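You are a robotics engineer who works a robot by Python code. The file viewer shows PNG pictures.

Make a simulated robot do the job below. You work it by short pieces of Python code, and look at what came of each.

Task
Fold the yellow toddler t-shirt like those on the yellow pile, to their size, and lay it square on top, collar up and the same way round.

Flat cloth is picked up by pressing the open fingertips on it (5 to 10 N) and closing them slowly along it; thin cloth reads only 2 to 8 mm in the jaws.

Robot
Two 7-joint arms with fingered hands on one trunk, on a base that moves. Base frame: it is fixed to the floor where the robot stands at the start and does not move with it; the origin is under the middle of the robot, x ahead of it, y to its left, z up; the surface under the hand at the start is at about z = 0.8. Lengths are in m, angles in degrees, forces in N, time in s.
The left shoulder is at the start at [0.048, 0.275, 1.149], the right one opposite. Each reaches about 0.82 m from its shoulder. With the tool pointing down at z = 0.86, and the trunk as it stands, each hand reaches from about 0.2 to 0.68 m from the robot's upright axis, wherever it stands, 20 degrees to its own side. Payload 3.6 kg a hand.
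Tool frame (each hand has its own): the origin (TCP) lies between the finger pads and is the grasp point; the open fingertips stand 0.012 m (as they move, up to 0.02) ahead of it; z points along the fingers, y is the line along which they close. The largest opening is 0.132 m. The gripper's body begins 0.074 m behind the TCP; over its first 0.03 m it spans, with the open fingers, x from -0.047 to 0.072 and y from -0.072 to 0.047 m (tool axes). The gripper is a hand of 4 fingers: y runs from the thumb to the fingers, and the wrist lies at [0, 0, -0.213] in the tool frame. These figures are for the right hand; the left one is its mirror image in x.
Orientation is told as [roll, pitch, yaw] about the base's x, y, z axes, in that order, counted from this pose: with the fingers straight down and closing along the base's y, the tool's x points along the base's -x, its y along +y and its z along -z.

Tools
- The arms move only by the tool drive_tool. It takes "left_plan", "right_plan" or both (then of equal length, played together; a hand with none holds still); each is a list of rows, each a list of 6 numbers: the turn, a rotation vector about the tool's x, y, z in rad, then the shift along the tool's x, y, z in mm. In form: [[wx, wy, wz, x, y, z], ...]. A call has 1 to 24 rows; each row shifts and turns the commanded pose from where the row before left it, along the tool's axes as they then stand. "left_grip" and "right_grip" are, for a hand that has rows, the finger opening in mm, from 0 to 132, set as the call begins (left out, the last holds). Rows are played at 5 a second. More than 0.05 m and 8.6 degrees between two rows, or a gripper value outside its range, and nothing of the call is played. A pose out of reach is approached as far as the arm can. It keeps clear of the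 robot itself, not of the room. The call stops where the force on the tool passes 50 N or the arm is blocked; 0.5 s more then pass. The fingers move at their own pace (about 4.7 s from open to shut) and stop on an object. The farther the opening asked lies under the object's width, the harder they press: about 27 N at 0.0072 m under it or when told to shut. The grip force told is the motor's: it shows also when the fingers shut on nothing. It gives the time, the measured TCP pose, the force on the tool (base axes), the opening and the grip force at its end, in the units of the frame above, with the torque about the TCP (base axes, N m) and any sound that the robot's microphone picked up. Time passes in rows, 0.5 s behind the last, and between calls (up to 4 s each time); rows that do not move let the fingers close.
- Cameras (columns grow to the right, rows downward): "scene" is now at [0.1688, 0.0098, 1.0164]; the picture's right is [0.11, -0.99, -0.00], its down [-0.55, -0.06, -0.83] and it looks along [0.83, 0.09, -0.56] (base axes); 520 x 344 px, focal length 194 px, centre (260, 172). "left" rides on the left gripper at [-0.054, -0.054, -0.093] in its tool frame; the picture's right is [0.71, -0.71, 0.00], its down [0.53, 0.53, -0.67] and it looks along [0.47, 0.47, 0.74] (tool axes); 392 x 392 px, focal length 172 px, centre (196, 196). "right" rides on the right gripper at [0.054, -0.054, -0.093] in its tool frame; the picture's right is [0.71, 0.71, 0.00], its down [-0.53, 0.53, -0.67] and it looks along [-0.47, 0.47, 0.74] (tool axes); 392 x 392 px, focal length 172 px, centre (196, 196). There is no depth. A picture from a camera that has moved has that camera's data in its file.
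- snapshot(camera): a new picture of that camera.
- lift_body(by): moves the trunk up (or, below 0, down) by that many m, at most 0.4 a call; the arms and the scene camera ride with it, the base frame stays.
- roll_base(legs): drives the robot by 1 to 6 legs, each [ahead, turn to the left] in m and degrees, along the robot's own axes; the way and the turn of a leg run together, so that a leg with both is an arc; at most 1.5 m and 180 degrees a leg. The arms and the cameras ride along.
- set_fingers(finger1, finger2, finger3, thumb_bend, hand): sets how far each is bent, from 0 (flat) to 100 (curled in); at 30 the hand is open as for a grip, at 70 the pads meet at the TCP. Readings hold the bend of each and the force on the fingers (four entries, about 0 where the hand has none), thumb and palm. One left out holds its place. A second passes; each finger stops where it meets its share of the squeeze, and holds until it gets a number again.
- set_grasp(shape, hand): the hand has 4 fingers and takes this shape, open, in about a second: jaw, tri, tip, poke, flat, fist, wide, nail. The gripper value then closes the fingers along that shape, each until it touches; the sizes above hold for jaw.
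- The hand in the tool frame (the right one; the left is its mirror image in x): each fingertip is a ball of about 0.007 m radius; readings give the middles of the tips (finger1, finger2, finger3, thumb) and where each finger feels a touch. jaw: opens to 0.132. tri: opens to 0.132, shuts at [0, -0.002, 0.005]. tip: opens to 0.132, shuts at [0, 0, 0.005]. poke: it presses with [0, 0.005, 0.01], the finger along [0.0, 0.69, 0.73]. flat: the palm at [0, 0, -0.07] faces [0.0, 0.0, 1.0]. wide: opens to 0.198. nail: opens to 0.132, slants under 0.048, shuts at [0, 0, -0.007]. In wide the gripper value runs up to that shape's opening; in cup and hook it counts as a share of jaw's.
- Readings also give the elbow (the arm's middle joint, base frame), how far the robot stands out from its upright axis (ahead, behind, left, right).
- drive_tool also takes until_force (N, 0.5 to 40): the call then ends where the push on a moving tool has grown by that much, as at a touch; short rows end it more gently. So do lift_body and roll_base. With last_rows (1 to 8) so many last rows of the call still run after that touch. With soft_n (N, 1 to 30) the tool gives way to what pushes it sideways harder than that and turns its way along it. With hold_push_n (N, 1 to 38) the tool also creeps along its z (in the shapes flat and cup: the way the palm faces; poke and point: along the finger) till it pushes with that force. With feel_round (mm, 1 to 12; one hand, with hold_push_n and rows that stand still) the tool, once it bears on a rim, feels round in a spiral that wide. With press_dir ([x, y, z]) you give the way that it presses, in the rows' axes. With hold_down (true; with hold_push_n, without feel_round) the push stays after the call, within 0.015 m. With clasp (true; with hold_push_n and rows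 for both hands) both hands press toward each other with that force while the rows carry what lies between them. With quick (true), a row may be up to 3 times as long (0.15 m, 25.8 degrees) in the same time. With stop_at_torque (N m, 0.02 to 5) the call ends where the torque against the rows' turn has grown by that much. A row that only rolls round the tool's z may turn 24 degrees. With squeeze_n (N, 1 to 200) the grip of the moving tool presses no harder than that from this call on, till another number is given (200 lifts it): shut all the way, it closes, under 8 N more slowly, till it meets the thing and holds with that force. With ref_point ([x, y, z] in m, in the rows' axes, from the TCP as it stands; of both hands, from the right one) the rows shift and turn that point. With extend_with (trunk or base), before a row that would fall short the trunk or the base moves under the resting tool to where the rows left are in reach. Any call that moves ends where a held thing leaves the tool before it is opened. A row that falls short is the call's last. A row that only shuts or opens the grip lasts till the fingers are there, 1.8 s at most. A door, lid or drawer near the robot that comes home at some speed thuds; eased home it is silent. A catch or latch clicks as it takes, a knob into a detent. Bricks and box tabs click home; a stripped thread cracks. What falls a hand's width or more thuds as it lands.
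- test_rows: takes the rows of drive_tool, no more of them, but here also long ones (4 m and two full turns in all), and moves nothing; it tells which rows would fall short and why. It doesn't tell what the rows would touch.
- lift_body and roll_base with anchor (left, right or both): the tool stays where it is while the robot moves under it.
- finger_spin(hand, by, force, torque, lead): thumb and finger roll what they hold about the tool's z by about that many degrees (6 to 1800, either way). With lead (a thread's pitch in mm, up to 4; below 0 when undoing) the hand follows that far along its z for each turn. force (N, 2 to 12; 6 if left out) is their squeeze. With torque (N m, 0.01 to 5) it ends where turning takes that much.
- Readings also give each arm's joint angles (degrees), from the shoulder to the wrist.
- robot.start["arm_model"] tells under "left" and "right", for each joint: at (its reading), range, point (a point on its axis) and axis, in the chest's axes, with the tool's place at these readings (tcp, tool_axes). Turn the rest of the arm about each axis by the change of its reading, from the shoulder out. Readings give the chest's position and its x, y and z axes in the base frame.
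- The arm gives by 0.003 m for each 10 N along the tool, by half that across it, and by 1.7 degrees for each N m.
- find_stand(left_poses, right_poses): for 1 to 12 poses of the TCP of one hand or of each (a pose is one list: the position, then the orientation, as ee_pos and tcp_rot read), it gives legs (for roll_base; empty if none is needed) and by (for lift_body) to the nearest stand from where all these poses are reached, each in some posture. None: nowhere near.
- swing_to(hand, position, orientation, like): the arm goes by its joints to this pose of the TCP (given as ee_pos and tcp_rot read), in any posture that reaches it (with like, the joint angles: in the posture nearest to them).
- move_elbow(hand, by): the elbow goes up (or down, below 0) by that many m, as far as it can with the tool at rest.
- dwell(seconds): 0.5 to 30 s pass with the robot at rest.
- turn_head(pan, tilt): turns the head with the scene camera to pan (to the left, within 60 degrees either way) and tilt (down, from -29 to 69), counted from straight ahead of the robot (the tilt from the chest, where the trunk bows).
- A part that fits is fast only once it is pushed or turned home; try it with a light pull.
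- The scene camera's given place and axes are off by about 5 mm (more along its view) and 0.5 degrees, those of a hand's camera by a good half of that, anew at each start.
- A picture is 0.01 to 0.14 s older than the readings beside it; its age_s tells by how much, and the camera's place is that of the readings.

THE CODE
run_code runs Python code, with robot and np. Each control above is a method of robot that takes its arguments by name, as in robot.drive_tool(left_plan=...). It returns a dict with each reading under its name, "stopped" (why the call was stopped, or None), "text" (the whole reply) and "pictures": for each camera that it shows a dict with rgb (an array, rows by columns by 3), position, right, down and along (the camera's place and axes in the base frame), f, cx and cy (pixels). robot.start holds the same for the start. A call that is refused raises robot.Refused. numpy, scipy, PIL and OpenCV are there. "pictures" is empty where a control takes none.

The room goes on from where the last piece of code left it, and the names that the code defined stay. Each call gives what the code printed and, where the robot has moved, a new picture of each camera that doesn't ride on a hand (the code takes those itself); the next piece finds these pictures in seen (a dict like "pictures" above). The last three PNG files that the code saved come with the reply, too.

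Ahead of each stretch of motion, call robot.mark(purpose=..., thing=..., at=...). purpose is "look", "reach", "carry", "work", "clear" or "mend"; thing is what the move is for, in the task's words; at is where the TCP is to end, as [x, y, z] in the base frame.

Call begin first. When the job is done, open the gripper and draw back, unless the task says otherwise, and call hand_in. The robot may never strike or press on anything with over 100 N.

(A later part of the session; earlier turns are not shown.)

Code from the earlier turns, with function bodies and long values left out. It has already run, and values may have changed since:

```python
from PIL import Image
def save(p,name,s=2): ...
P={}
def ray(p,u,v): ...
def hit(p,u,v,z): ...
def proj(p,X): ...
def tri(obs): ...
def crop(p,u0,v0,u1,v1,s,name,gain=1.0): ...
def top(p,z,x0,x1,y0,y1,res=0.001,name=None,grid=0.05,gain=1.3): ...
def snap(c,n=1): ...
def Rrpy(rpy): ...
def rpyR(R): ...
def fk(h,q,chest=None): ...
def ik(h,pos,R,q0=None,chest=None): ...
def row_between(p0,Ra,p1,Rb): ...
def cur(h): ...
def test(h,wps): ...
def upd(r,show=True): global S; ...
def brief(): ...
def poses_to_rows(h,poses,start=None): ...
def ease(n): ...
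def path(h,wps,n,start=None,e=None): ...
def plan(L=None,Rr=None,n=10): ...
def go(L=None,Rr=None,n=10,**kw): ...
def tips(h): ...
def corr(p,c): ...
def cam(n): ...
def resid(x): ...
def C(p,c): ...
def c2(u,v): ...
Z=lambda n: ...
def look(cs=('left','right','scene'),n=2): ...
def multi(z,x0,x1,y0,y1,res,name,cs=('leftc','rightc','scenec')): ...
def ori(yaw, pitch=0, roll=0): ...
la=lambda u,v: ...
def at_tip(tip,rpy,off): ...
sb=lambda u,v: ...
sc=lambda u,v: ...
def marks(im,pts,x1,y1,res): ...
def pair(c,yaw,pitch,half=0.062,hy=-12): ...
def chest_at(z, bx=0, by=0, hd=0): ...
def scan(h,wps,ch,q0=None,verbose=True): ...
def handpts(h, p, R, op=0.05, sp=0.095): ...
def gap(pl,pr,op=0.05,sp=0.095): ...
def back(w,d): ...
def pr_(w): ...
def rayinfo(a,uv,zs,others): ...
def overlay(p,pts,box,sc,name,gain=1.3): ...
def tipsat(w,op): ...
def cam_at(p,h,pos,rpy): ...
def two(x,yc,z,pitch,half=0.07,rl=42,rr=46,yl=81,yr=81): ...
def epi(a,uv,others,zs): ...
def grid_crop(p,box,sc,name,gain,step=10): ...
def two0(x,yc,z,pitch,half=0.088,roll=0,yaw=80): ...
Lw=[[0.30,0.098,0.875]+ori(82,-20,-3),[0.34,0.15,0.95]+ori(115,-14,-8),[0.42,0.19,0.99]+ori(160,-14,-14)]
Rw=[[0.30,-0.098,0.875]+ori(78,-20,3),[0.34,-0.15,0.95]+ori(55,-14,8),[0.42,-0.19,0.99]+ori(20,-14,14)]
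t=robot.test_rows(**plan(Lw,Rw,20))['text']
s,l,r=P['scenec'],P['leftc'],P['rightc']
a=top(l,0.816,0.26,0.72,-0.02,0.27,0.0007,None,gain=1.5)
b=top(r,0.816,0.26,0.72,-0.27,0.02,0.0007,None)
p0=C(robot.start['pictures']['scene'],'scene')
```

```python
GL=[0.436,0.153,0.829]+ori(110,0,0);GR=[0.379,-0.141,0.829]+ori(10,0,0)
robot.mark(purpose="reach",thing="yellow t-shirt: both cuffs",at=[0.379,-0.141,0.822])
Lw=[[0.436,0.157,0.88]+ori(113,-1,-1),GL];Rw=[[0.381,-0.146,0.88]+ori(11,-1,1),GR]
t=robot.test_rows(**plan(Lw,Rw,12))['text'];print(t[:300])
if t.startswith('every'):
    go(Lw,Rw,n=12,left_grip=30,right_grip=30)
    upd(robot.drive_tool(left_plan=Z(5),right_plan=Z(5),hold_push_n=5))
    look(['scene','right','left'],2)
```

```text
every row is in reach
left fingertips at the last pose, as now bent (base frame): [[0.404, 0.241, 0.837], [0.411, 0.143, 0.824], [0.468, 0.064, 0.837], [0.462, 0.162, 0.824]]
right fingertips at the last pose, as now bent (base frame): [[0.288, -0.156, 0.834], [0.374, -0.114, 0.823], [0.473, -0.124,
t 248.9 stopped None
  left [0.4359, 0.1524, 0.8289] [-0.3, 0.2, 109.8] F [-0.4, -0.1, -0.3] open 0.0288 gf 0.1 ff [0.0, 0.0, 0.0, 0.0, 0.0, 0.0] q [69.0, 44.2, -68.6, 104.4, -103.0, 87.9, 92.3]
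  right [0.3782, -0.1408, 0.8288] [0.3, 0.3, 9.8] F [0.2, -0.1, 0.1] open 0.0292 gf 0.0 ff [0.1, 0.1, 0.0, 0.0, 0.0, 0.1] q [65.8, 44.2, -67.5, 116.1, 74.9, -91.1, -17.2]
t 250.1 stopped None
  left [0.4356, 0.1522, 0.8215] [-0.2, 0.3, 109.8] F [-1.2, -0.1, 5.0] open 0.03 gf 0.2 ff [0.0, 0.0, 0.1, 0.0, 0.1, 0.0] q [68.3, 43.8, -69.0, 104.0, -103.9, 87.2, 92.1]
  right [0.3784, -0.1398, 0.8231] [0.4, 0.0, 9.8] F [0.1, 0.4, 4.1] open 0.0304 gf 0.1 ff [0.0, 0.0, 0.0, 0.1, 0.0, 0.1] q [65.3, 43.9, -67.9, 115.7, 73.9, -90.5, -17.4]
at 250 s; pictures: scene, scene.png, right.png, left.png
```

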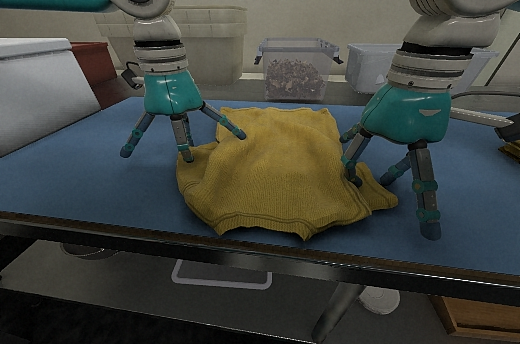

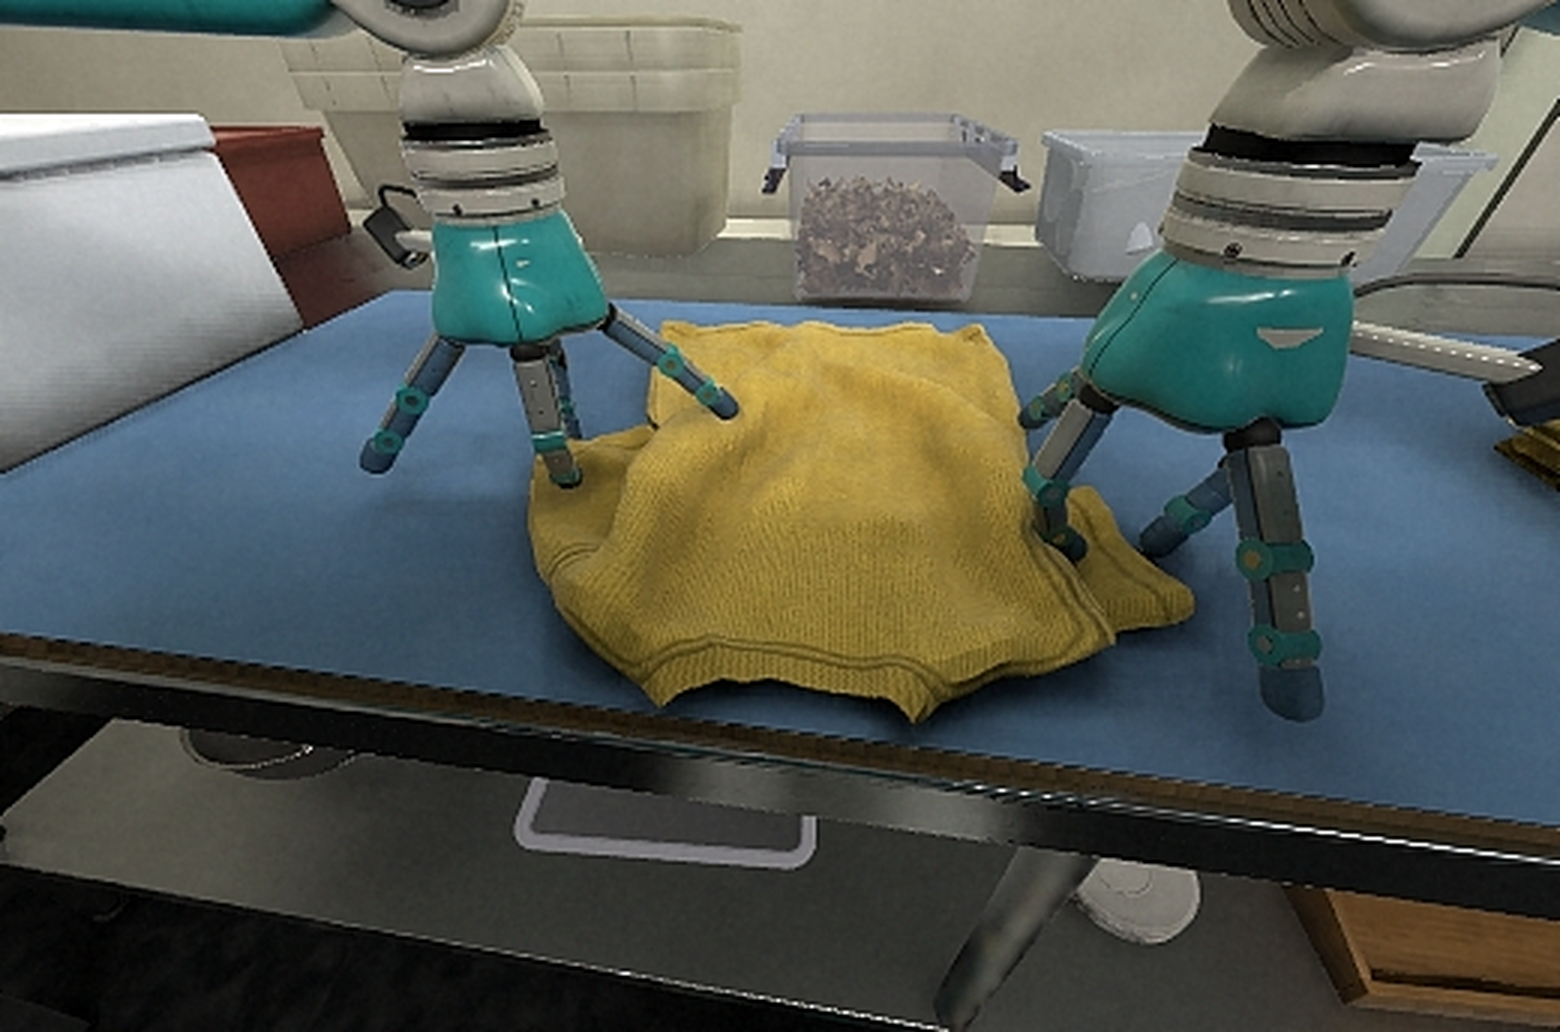

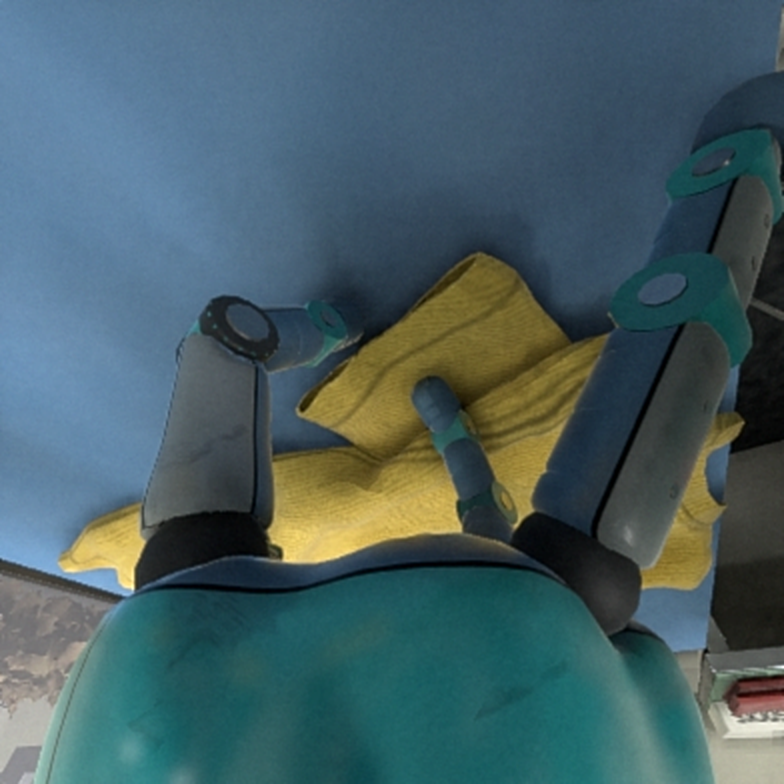

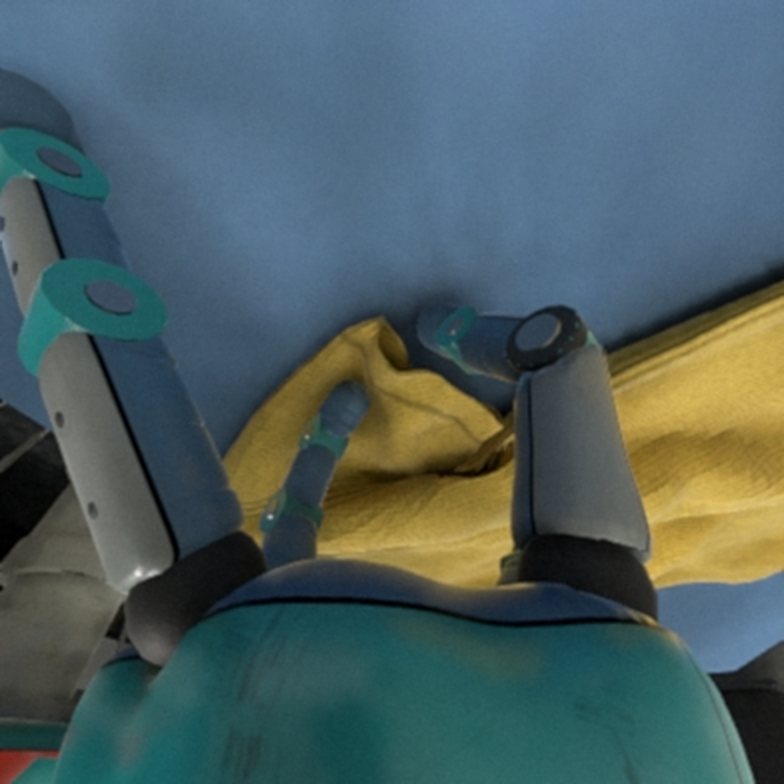

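```python
rows=[[0,0,0,0,0.6,0]]*5+Z(3)
upd(robot.drive_tool(left_plan=rows,right_plan=rows,left_grip=0,right_grip=0,hold_push_n=5,squeeze_n=14))
robot.mark(purpose="work",thing="yellow t-shirt: spread the sleeves",at=[0.413,-0.187,0.838])
Lw=[[0.425,0.175,0.842]+ori(125,0,-4),[0.402,0.210,0.838]+ori(146,0,-8)]
Rw=[[0.39,-0.16,0.842]+ori(18,0,4),[0.413,-0.187,0.838]+ori(30,0,8)]
go(Lw,Rw,n=9)
look(['scene','right','left'],2)
```

```text
t 253.9 stopped None
  left [0.4344, 0.1515, 0.8197] [-0.4, 0.3, 109.9] F [1.8, 0.1, 5.4] open 0.0064 gf 14.1 ff [0.1, 0.0, 0.0, 0.0, 0.0, 0.0] q [68.1, 43.8, -69.1, 104.3, -104.3, 87.1, 92.6]
  right [0.3782, -0.1384, 0.8223] [0.0, 0.0, 9.8] F [0.3, -1.6, 3.7] open 0.0056 gf 14.0 ff [0.1, 0.1, 0.1, 0.0, 0.0, 0.1] q [65.4, 43.4, -68.2, 115.6, 73.7, -90.9, -16.9]
t 256.2 stopped None
  left [0.4008, 0.2099, 0.8367] [6.8, 4.0, 146.2] F [-0.2, -0.6, -0.3] open 0.0064 gf 14.3 ff [0.0, 0.0, 0.0, 0.0, 0.0, 0.0] q [58.6, 58.8, -60.2, 116.7, -99.8, 82.8, 123.3]
  right [0.413, -0.1859, 0.8355] [6.9, -4.0, 29.6] F [-0.2, 0.2, -0.1] open 0.0052 gf 13.5 ff [0.0, 0.0, 0.0, 0.0, 0.1, 0.0] q [62.2, 54.8, -63.2, 113.5, 79.8, -82.0, -50.8]
at 256 s; pictures: scene, scene.png, right.png, left.png
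```

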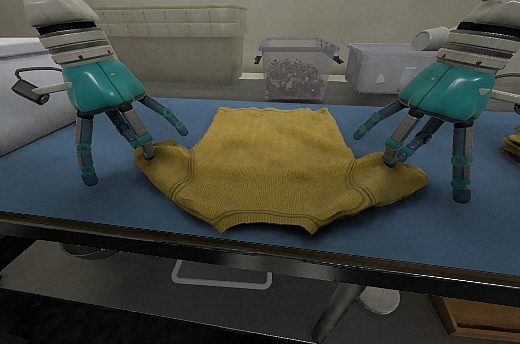

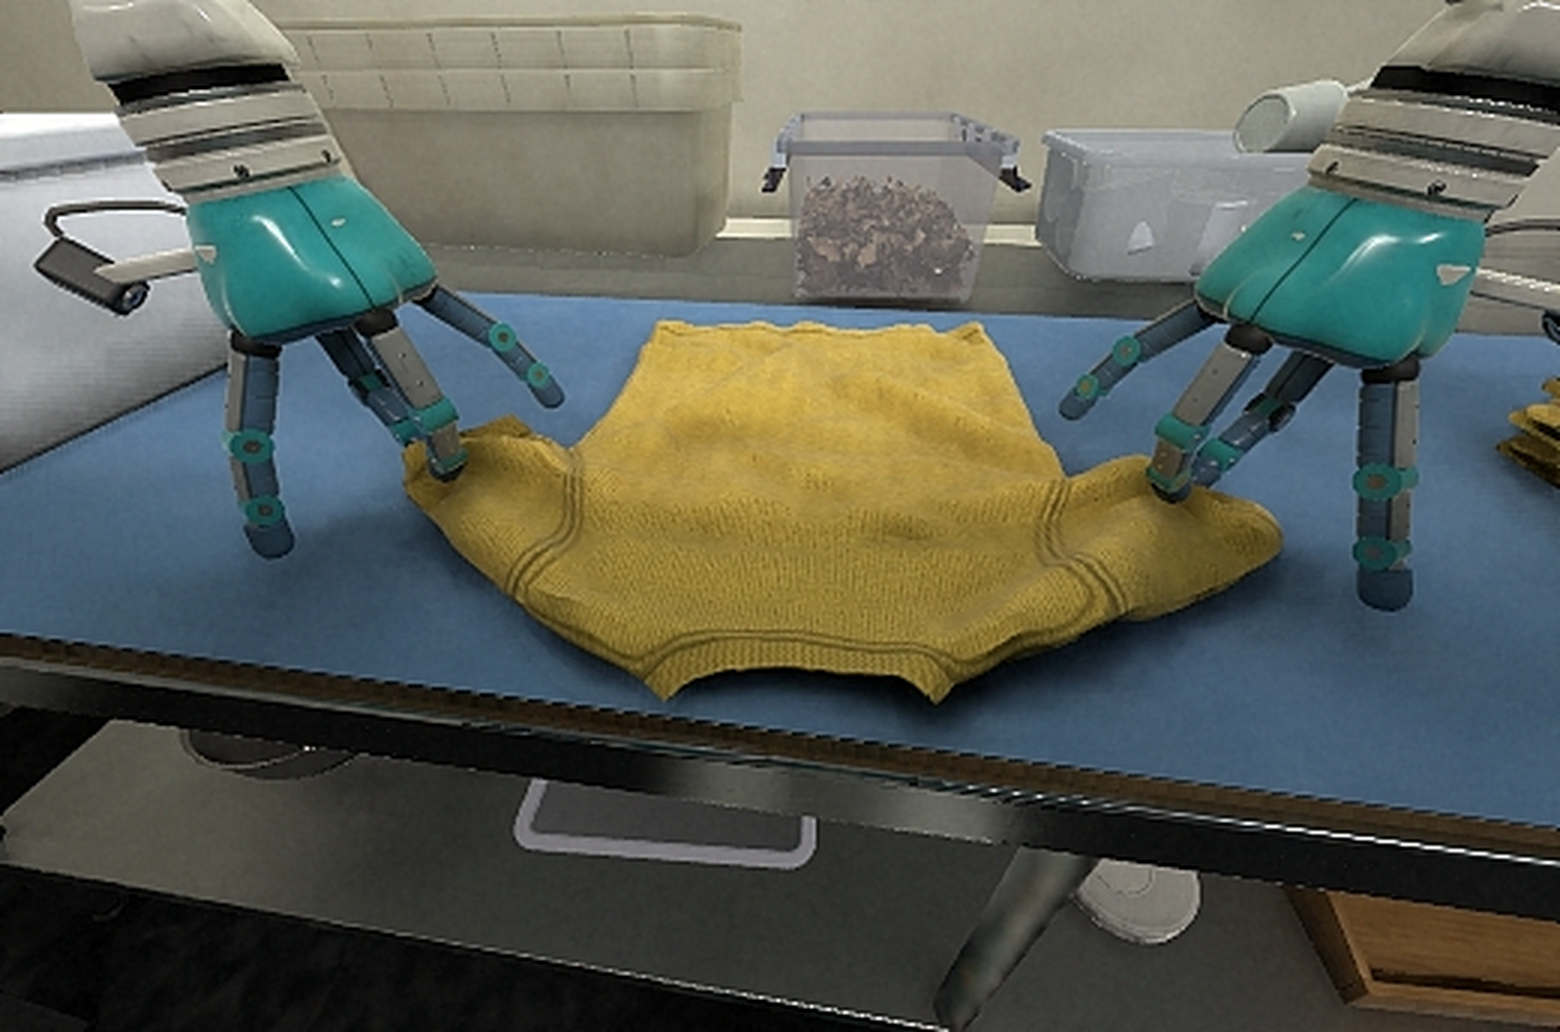

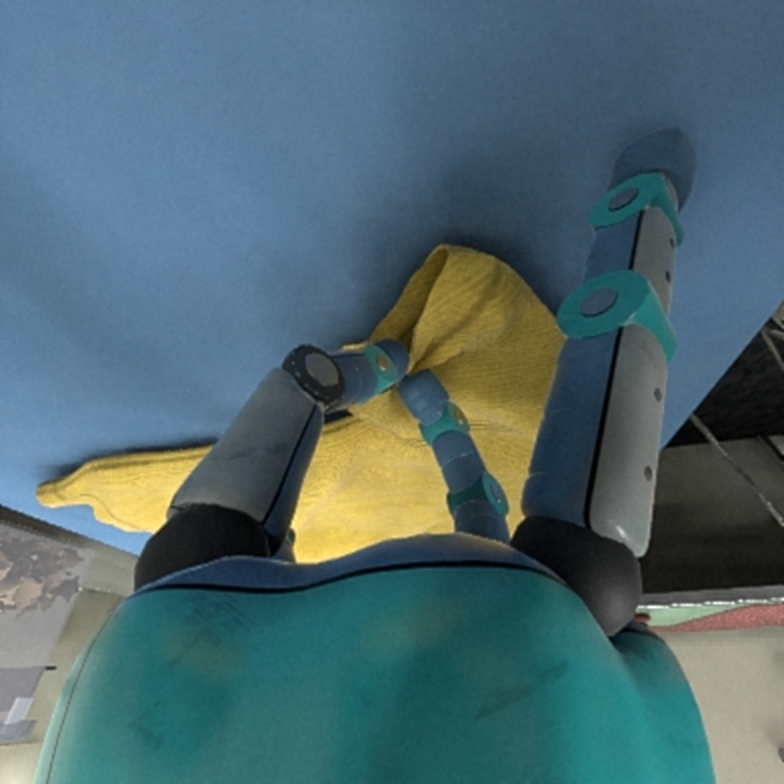

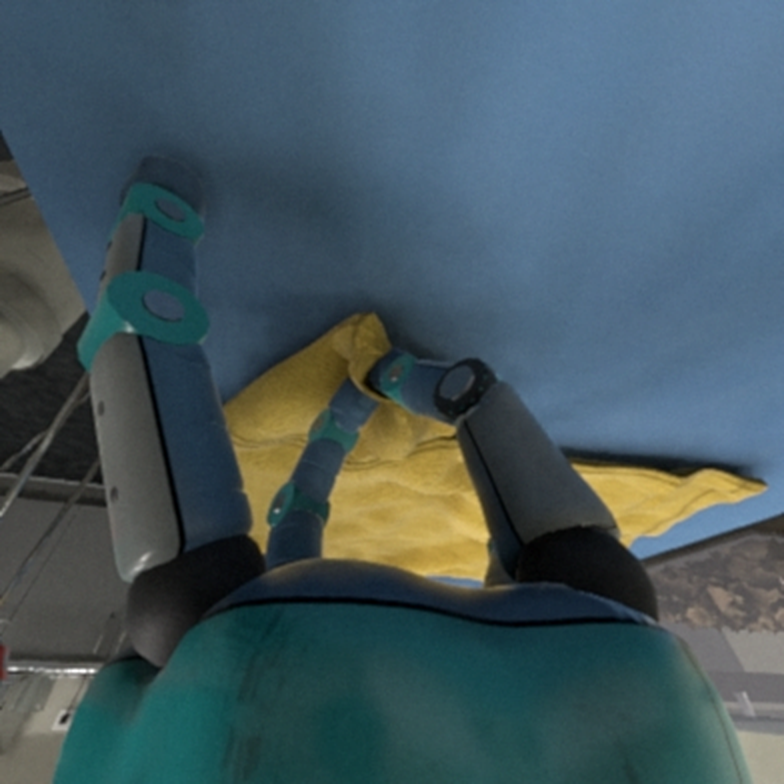

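```python
look(['scene','right','left'],3)
s,l,r=P['scenec'],P['leftc'],P['rightc']
top(s,0.816,0.26,0.72,-0.27,0.27,0.0007,'a.png',gain=1.7)
print('L hem',tri([(s,219,107),(l,383,243)]),'R hem',tri([(s,326.5,108),(r,18.5,246)]))
print('underarms',hit(s,192,149,0.816),hit(s,354,158,0.816),'collar tips',hit(s,223,233,0.818),hit(s,313,234.5,0.818))
crop(l,270,205,392,285,8,'b.png',1.5);crop(r,0,205,122,285,8,'c.png',1.2)
```

```text
L hem (array([0.63865049, 0.14698121, 0.82405543]), [array([0. , 1.8]), array([3.3, 3.5])]) R hem (array([ 0.65451089, -0.12762223,  0.82354152]), [array([-0.1,  1.1]), array([-1.8,  2. ])])
underarms [0.4545026  0.15485942 0.816     ] [ 0.44367541 -0.13498183  0.816     ] collar tips [0.27965744 0.05730576 0.818     ] [ 0.28452469 -0.04226287  0.818     ]
at 256 s; pictures: a.png, b.png, c.png
```

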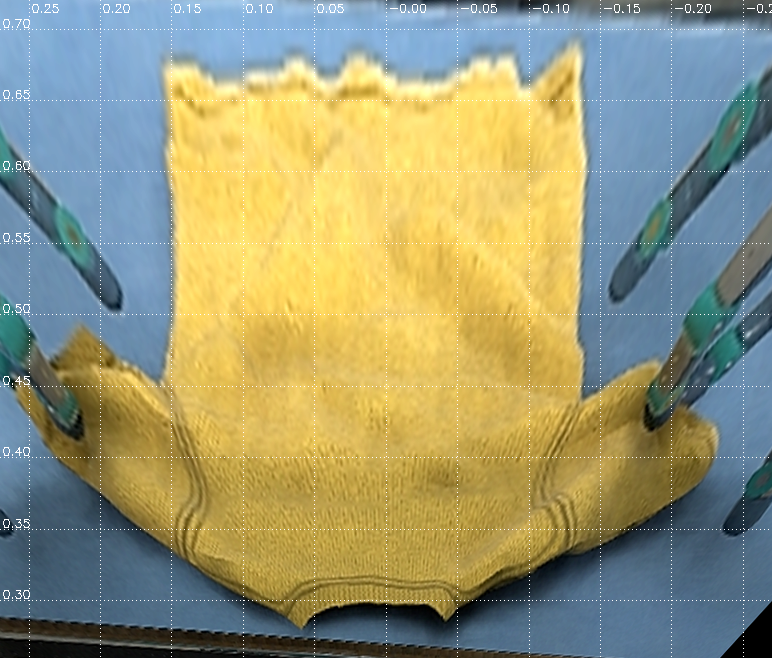

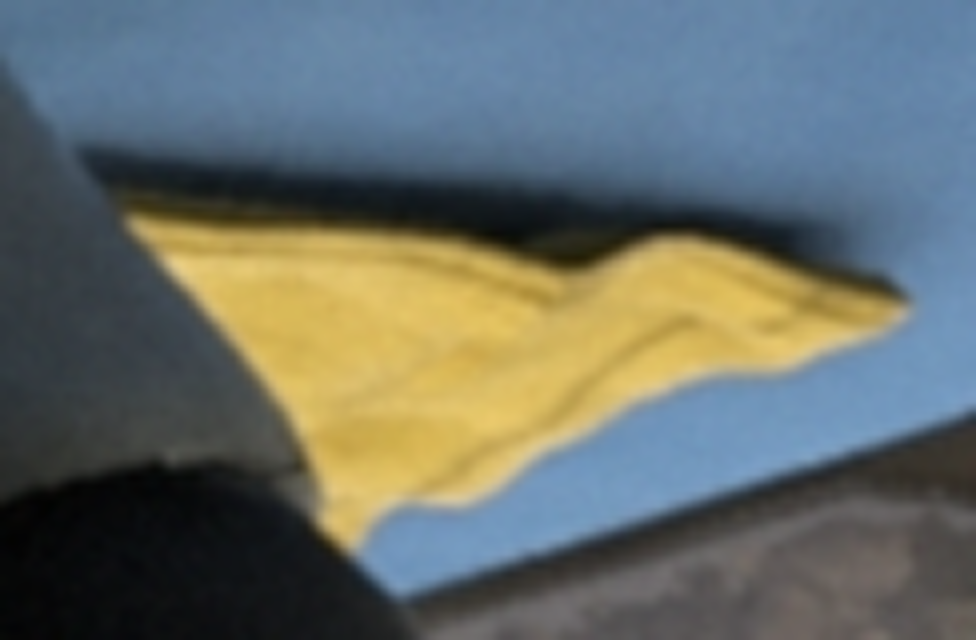

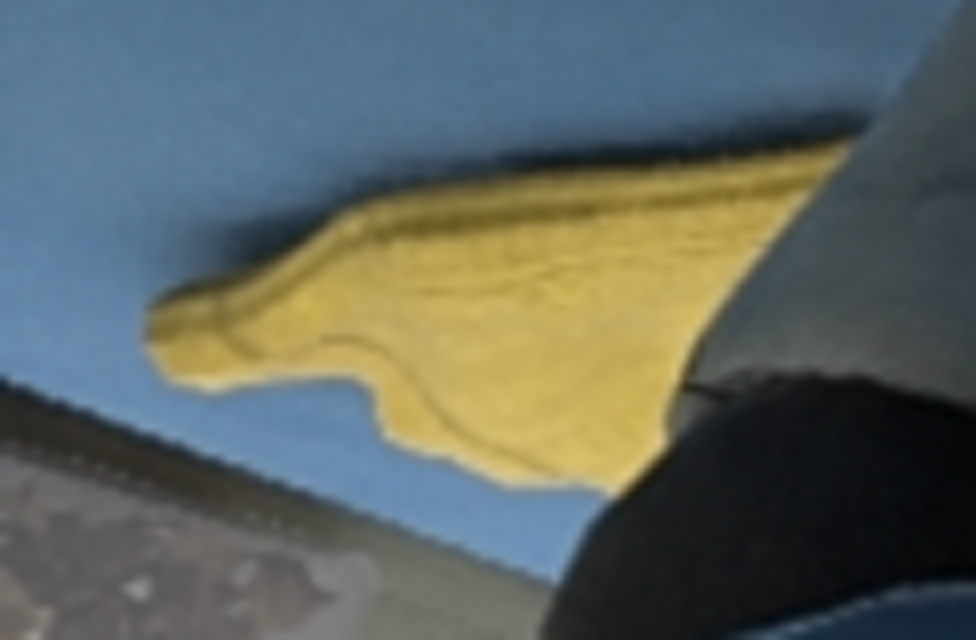

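```python
robot.mark(purpose="work",thing="yellow t-shirt: fold the right side in",at=[0.413,0.026,0.845])
Rw=[[0.413,-0.15,0.89]+ori(18,8,5),[0.413,-0.08,0.915]+ori(0,12,0),[0.413,-0.01,0.888]+ori(-18,8,-8),[0.413,0.026,0.846]+ori(-28,0,-14)]
t=robot.test_rows(**plan(None,Rw,18))['text'];print(t[:400])
if t.startswith('every'):
    go(None,Rw,n=18)
    look(['scene','right','left'],2)
```

```text
every row is in reach
right fingertips at the last pose, as now bent (base frame): [[0.338, 0.064, 0.837], [0.418, 0.036, 0.84], [0.479, -0.01, 0.851], [0.412, 0.025, 0.843]]
t 260.3 stopped None
  left [0.4008, 0.2098, 0.8364] [6.7, 4.0, 146.2] F [-0.1, -0.4, -0.1] open 0.0064 gf 13.8 ff [0.0, 0.1, 0.1, 0.0, 0.0, 0.0] q [58.6, 58.7, -60.3, 116.6, -99.9, 82.7, 123.2]
  right [0.4124, 0.0259, 0.8469] [-12.3, -6.4, -27.1] F [0.2, 0.1, 0.0] open 0.0052 gf 14.3 ff [0.0, 0.0, 0.0, 0.0, 0.0, 0.0] q [87.3, 7.9, -77.9, 75.0, 82.1, -97.7, 21.5]
at 260 s; pictures: scene, scene.png, right.png, left.png
```

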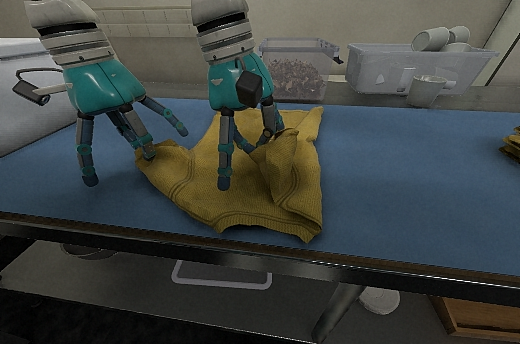

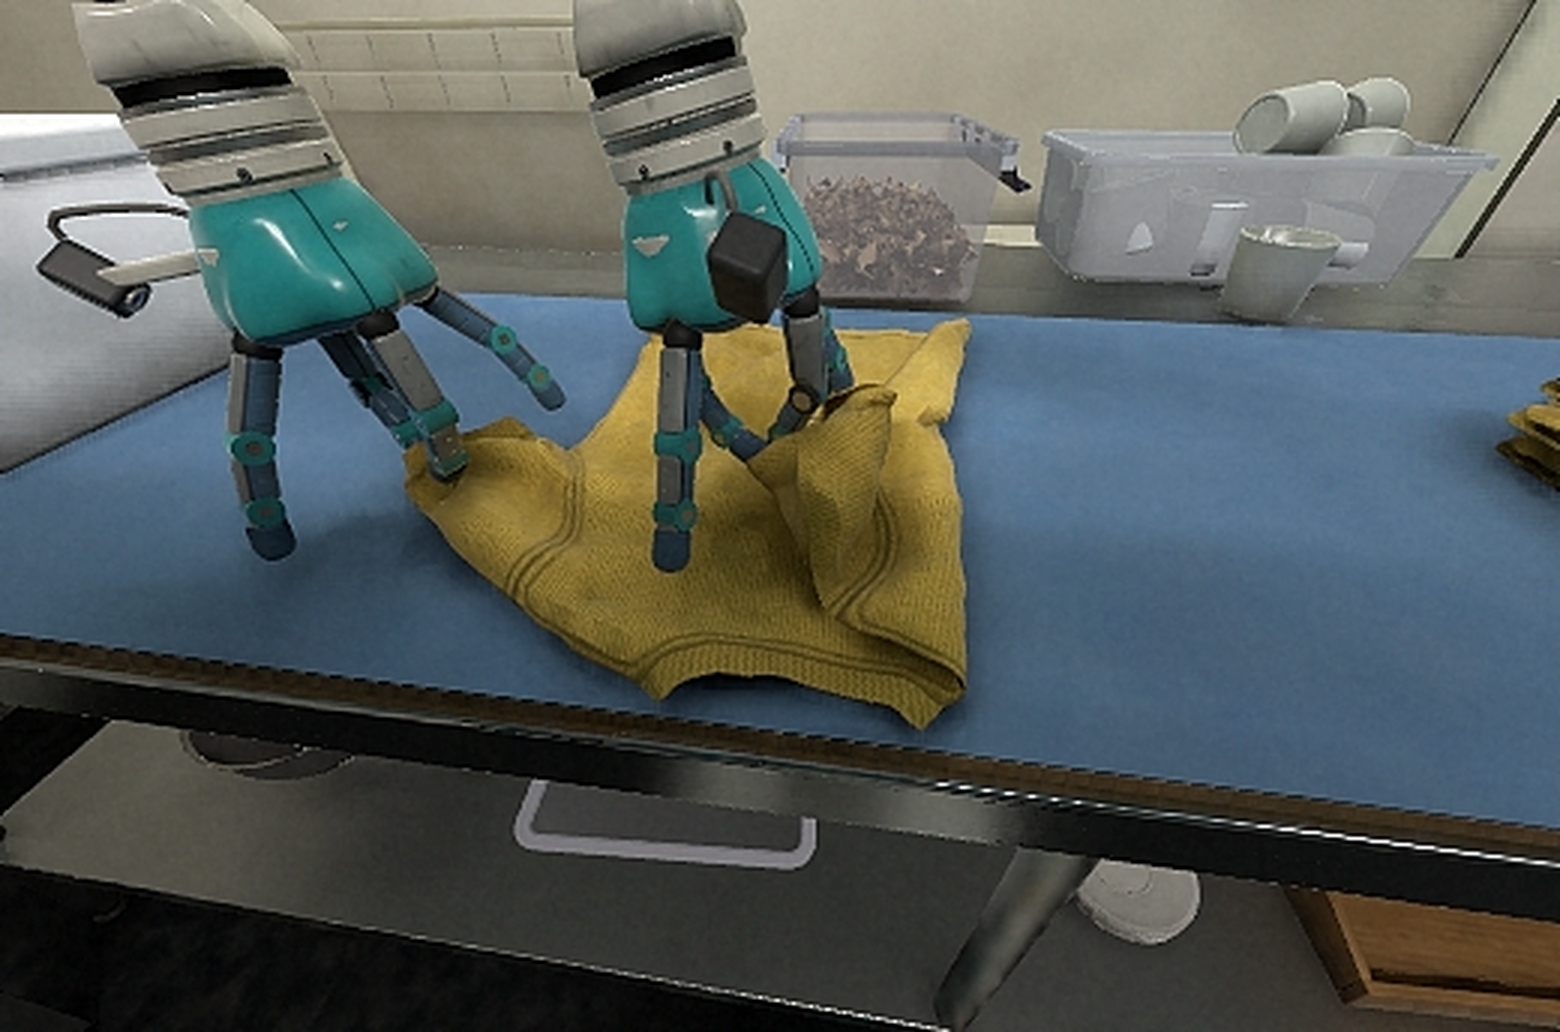

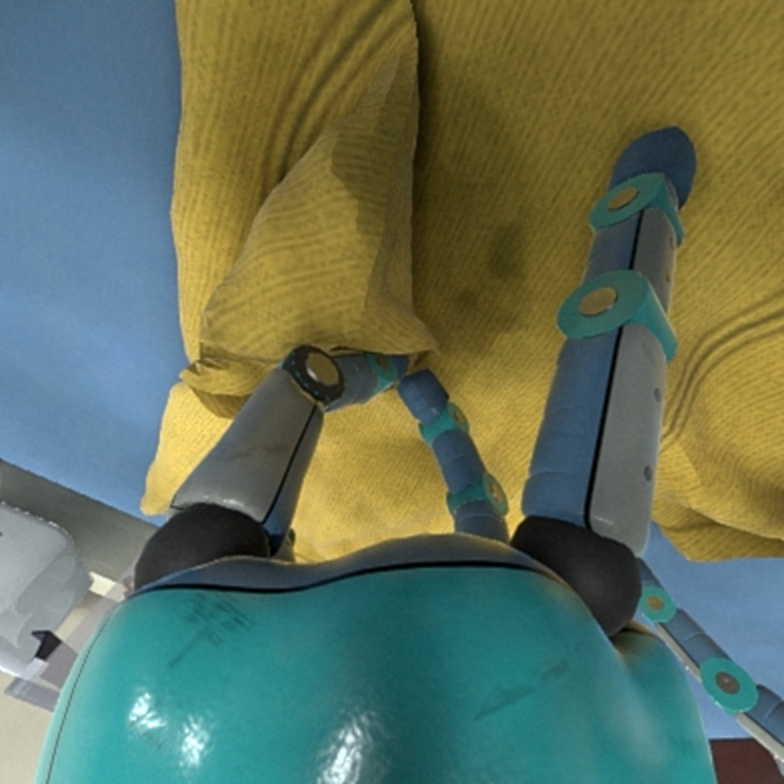

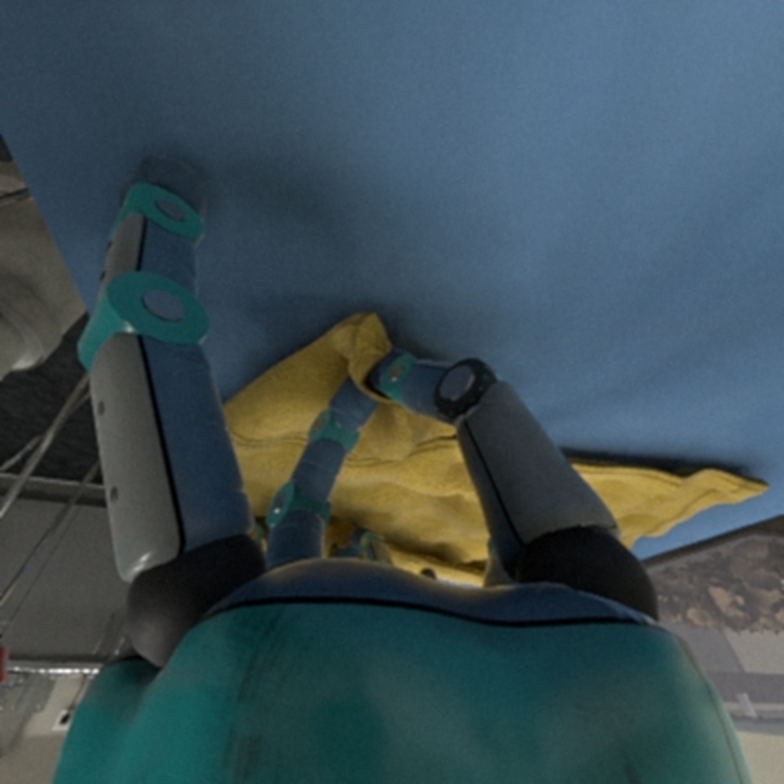

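```python
s,l,r=P['scenec'],P['leftc'],P['rightc']
for uv in [(322,228),(322,200),(320.5,170),(314,143),(319,130),(322,110)]:
    print(uv,np.round(hit(s,*uv,0.82),3),np.round(hit(s,*uv,0.83),3))
for uv in [(88,0),(87,60),(86,105),(91,160),(80,215),(71,255)]:
    print('r',uv,np.round(hit(r,*uv,0.82),3),np.round(hit(r,*uv,0.83),3))
print('collar tips',hit(s,219,233,0.818),hit(s,308,243,0.818),'L underarm',hit(s,191,149,0.816))
print('cuff corner',tri([(s,297,131),(r,93,188)]))
crop(s,200,95,340,250,7,'a.png',1.8)
```

```text
(322, 228) [ 0.293 -0.053  0.82 ] [ 0.285 -0.05   0.83 ]
(322, 200) [ 0.337 -0.061  0.82 ] [ 0.327 -0.057  0.83 ]
(320.5, 170) [ 0.401 -0.07   0.82 ] [ 0.388 -0.066  0.83 ]
(314, 143) [ 0.486 -0.072  0.82 ] [ 0.468 -0.068  0.83 ]
(319, 130) [ 0.542 -0.091  0.82 ] [ 0.521 -0.086  0.83 ]
(322, 110) [ 0.659 -0.118  0.82 ] [ 0.632 -0.111  0.83 ]
r (88, 0) [ 0.342 -0.067  0.82 ] [ 0.342 -0.06   0.83 ]
r (87, 60) [ 0.371 -0.071  0.82 ] [ 0.368 -0.063  0.83 ]
r (86, 105) [ 0.401 -0.075  0.82 ] [ 0.396 -0.066  0.83 ]
r (91, 160) [ 0.451 -0.075  0.82 ] [ 0.442 -0.066  0.83 ]
r (80, 215) [ 0.547 -0.098  0.82 ] [ 0.531 -0.088  0.83 ]
r (71, 255) [ 0.679 -0.131  0.82 ] [ 0.652 -0.119  0.83 ]
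collar tips [0.27981735 0.06195922 0.818     ] [ 0.27414852 -0.03564776  0.818     ] L underarm [0.45548973 0.15727246 0.816     ]
cuff corner (array([ 0.42229638, -0.0293094 ,  0.87512512]), [array([ 0.1, -0.2]), array([ 0.5, -0.3])])
at 260 s; pictures: a.png
```

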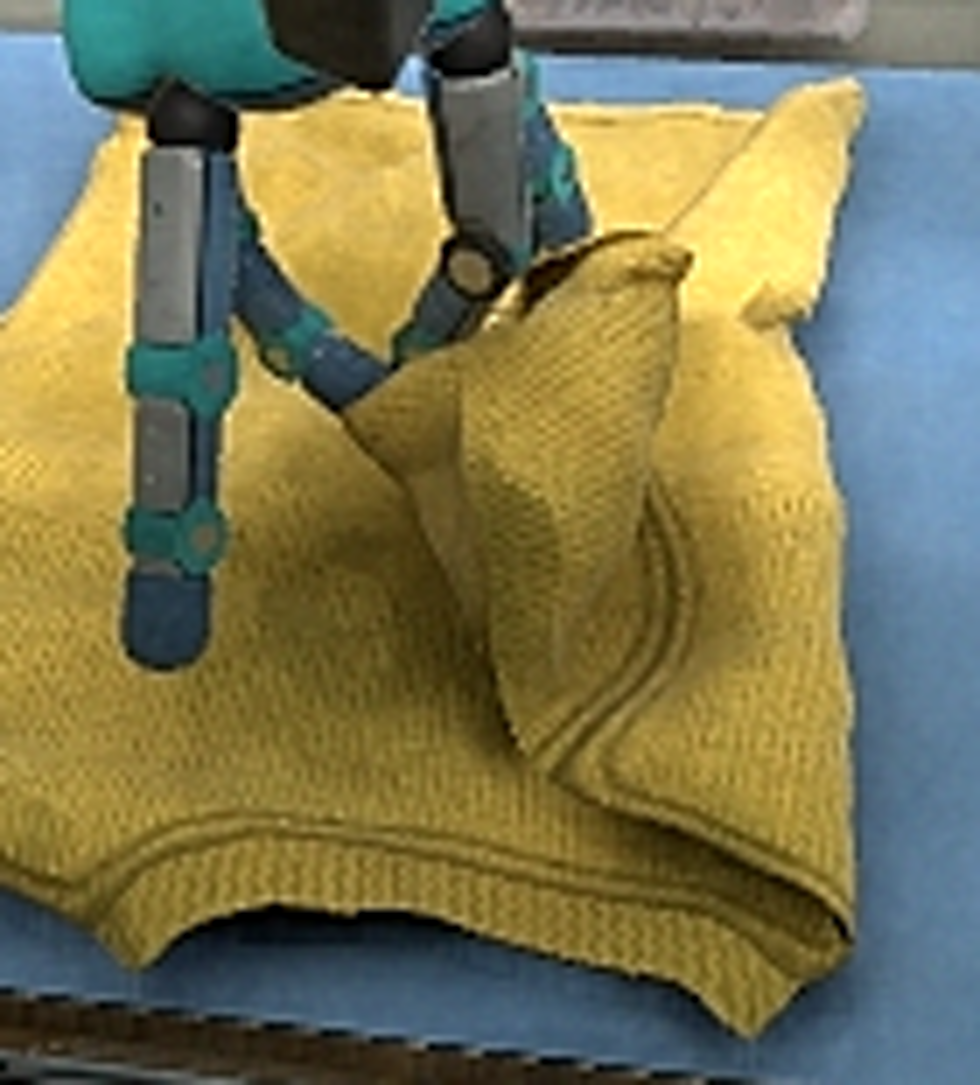

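```python
Rw=[[0.388,0.021,0.848]+ori(-52,-6,-22)]
t=robot.test_rows(**plan(None,Rw,6))['text'];print(t[:400])
if t.startswith('every'):
    go(None,Rw,n=6)
    look(['scene','right','left'],2)
    s,l,r=P['scenec'],P['leftc'],P['rightc']
    top(s,0.822,0.26,0.72,-0.2,0.27,0.0007,'left.png',gain=1.7)
```

```text
every row is in reach
right fingertips at the last pose, as now bent (base frame): [[0.339, 0.082, 0.817], [0.399, 0.027, 0.842], [0.432, -0.036, 0.871], [0.388, 0.019, 0.844]]
t 262.0 stopped None
  left [0.401, 0.2099, 0.8364] [6.7, 4.0, 146.2] F [-0.1, -0.2, -0.6] open 0.0064 gf 14.6 ff [0.1, 0.0, 0.1, 0.0, 0.0, 0.1] q [58.7, 58.7, -60.2, 116.7, -99.8, 82.8, 123.2]
  right [0.388, 0.0208, 0.8485] [-9.3, -20.8, -51.4] F [0.6, -0.4, 1.9] open 0.0052 gf 14.1 ff [0.1, 0.1, 0.0, 0.1, 0.1, 0.0] q [91.7, 4.9, -84.0, 79.0, 83.0, -101.0, 55.0]
at 262 s; pictures: scene, scene.png, right.png, left.png
```

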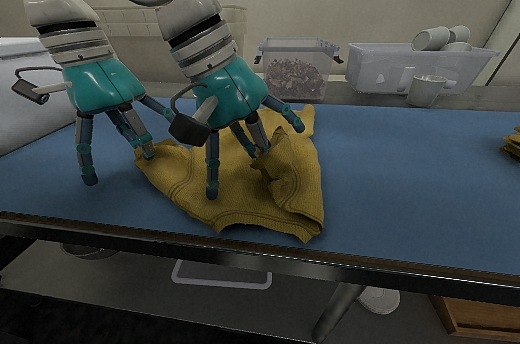

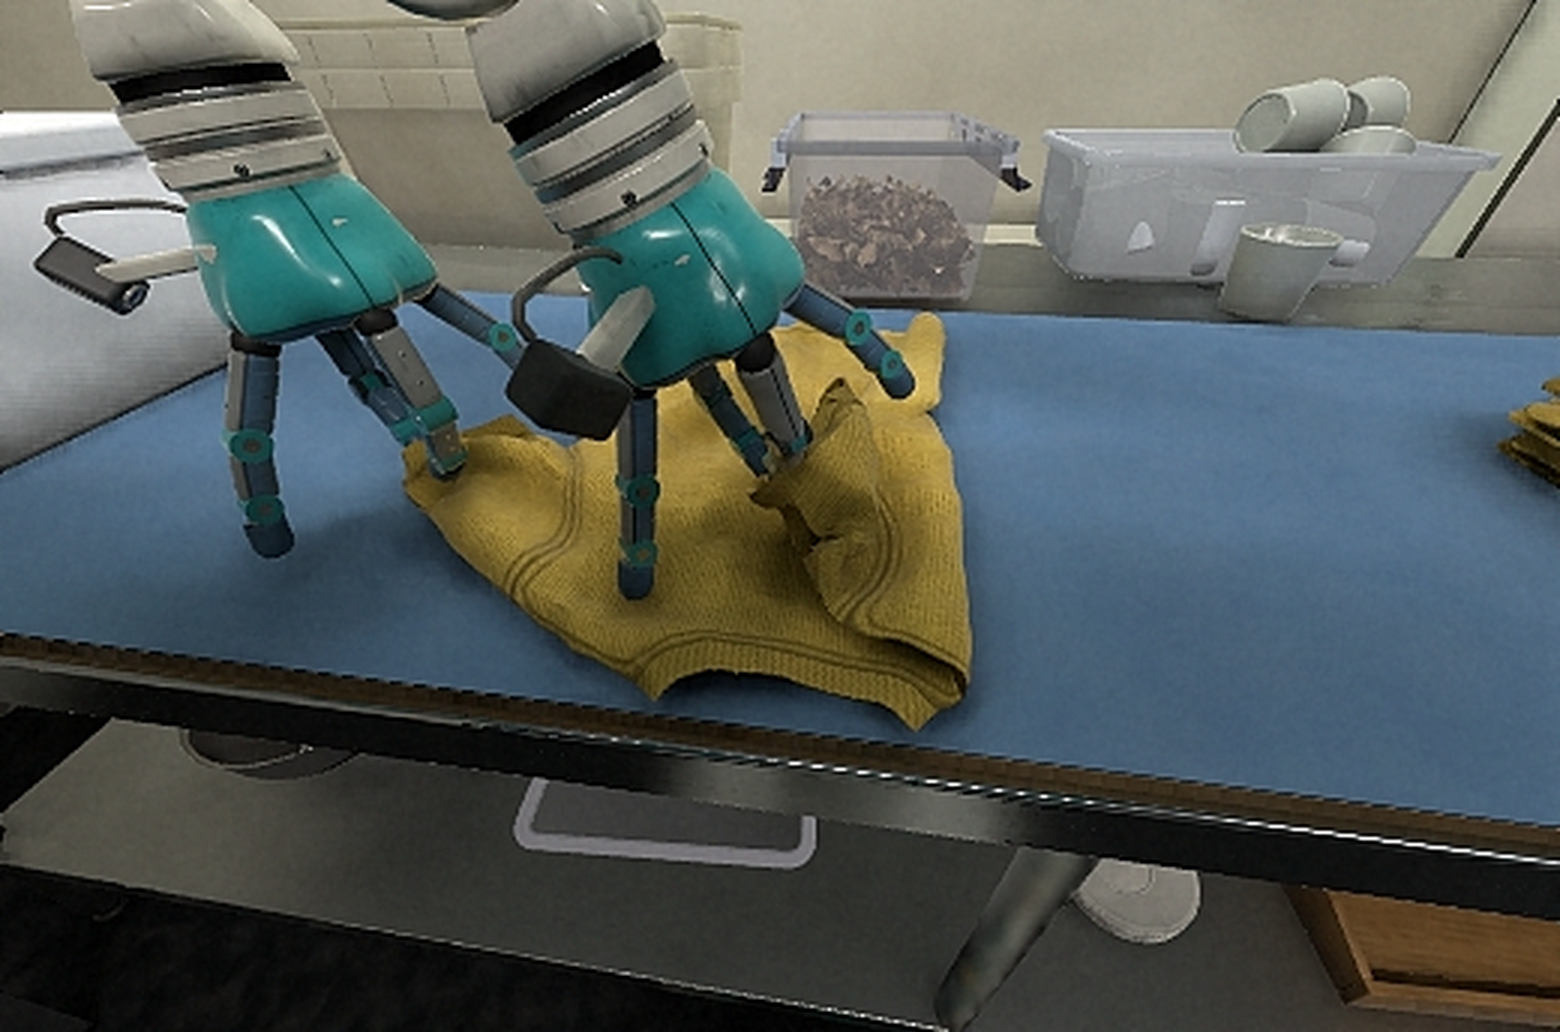

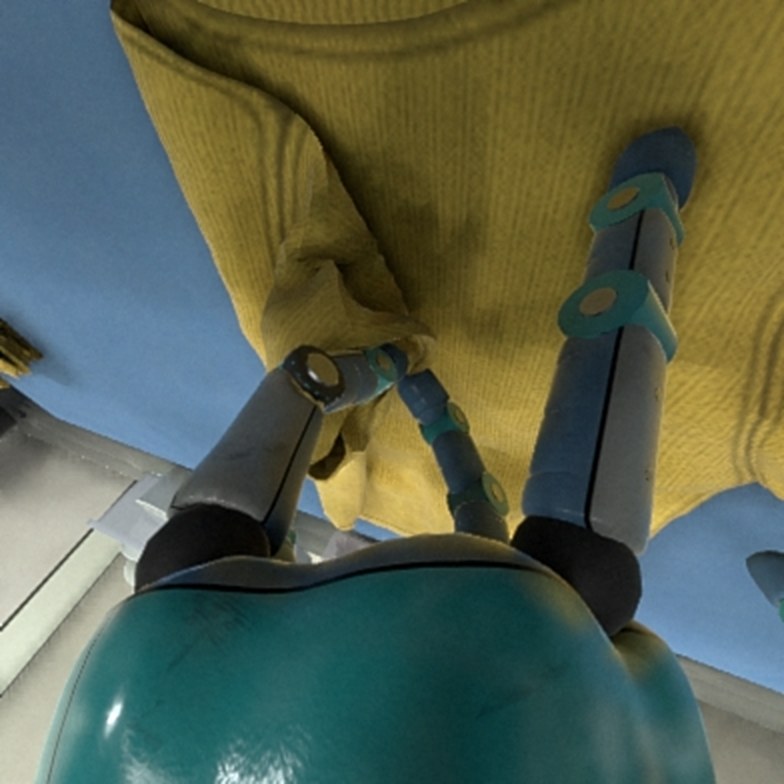

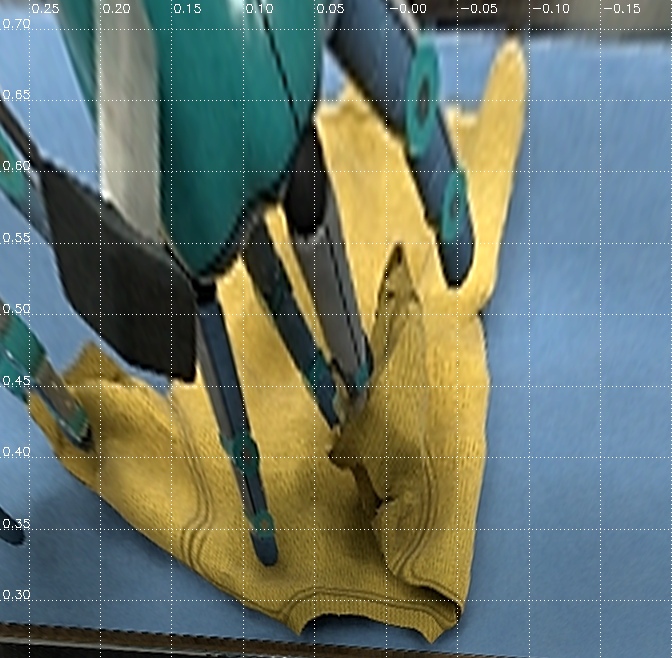

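```python
robot.mark(purpose="clear",thing="yellow t-shirt: right cuff",at=[0.40,-0.07,0.94])
go(None,[[0.392,0.023,0.851]+ori(-42,-3,-12)],n=3,right_grip=22)
Rw=[[0.394,0.03,0.91]+ori(-32,0,-5),[0.40,-0.02,0.945]+ori(-15,0,5),[0.40,-0.07,0.94]+ori(0,0,14)]
t=robot.test_rows(**plan(None,Rw,11))['text'];print(t[:100])
go(None,Rw,n=11)
look(['scene','right'],3)
s,r=P['scenec'],P['rightc']
crop(s,200,95,340,250,7,'a.png',1.8)
```

```text
t 263.0 stopped None
  left [0.4008, 0.2099, 0.8363] [6.7, 4.0, 146.2] F [-0.1, -0.3, -0.5] open 0.0064 gf 13.7 ff [0.0, 0.1, 0.1, 0.0, 0.0, 0.0] q [58.7, 58.7, -60.2, 116.7, -99.8, 82.8, 123.2]
  right [0.3914, 0.0231, 0.8503] [-6.7, -10.4, -41.6] F [0.1, 0.0, 0.0] open 0.022 gf 0.0 ff [0.0, 0.1, 0.0, 0.0, 0.0, 0.0] q [89.0, 11.2, -80.4, 85.3, 82.4, -94.4, 43.7]
every row is in reach
right fingertips at the last pose, as now bent (base frame): [[0.304, -0.072, 
t 265.7 stopped None
  left [0.4008, 0.2097, 0.8364] [6.7, 4.0, 146.2] F [-0.2, -0.4, -0.1] open 0.0064 gf 14.2 ff [0.0, 0.1, 0.0, 0.1, 0.0, 0.0] q [58.6, 58.7, -60.3, 116.6, -99.9, 82.7, 123.2]
  right [0.4003, -0.0707, 0.94] [13.9, 0.1, -0.2] F [-0.2, -0.2, 0.0] open 0.0224 gf 0.0 ff [0.0, 0.0, 0.1, 0.0, 0.0, 0.0] q [78.4, 43.6, -61.5, 112.1, 90.1, -84.2, -6.6]
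at 266 s; pictures: scene, scene.png, right.png, a.png
```

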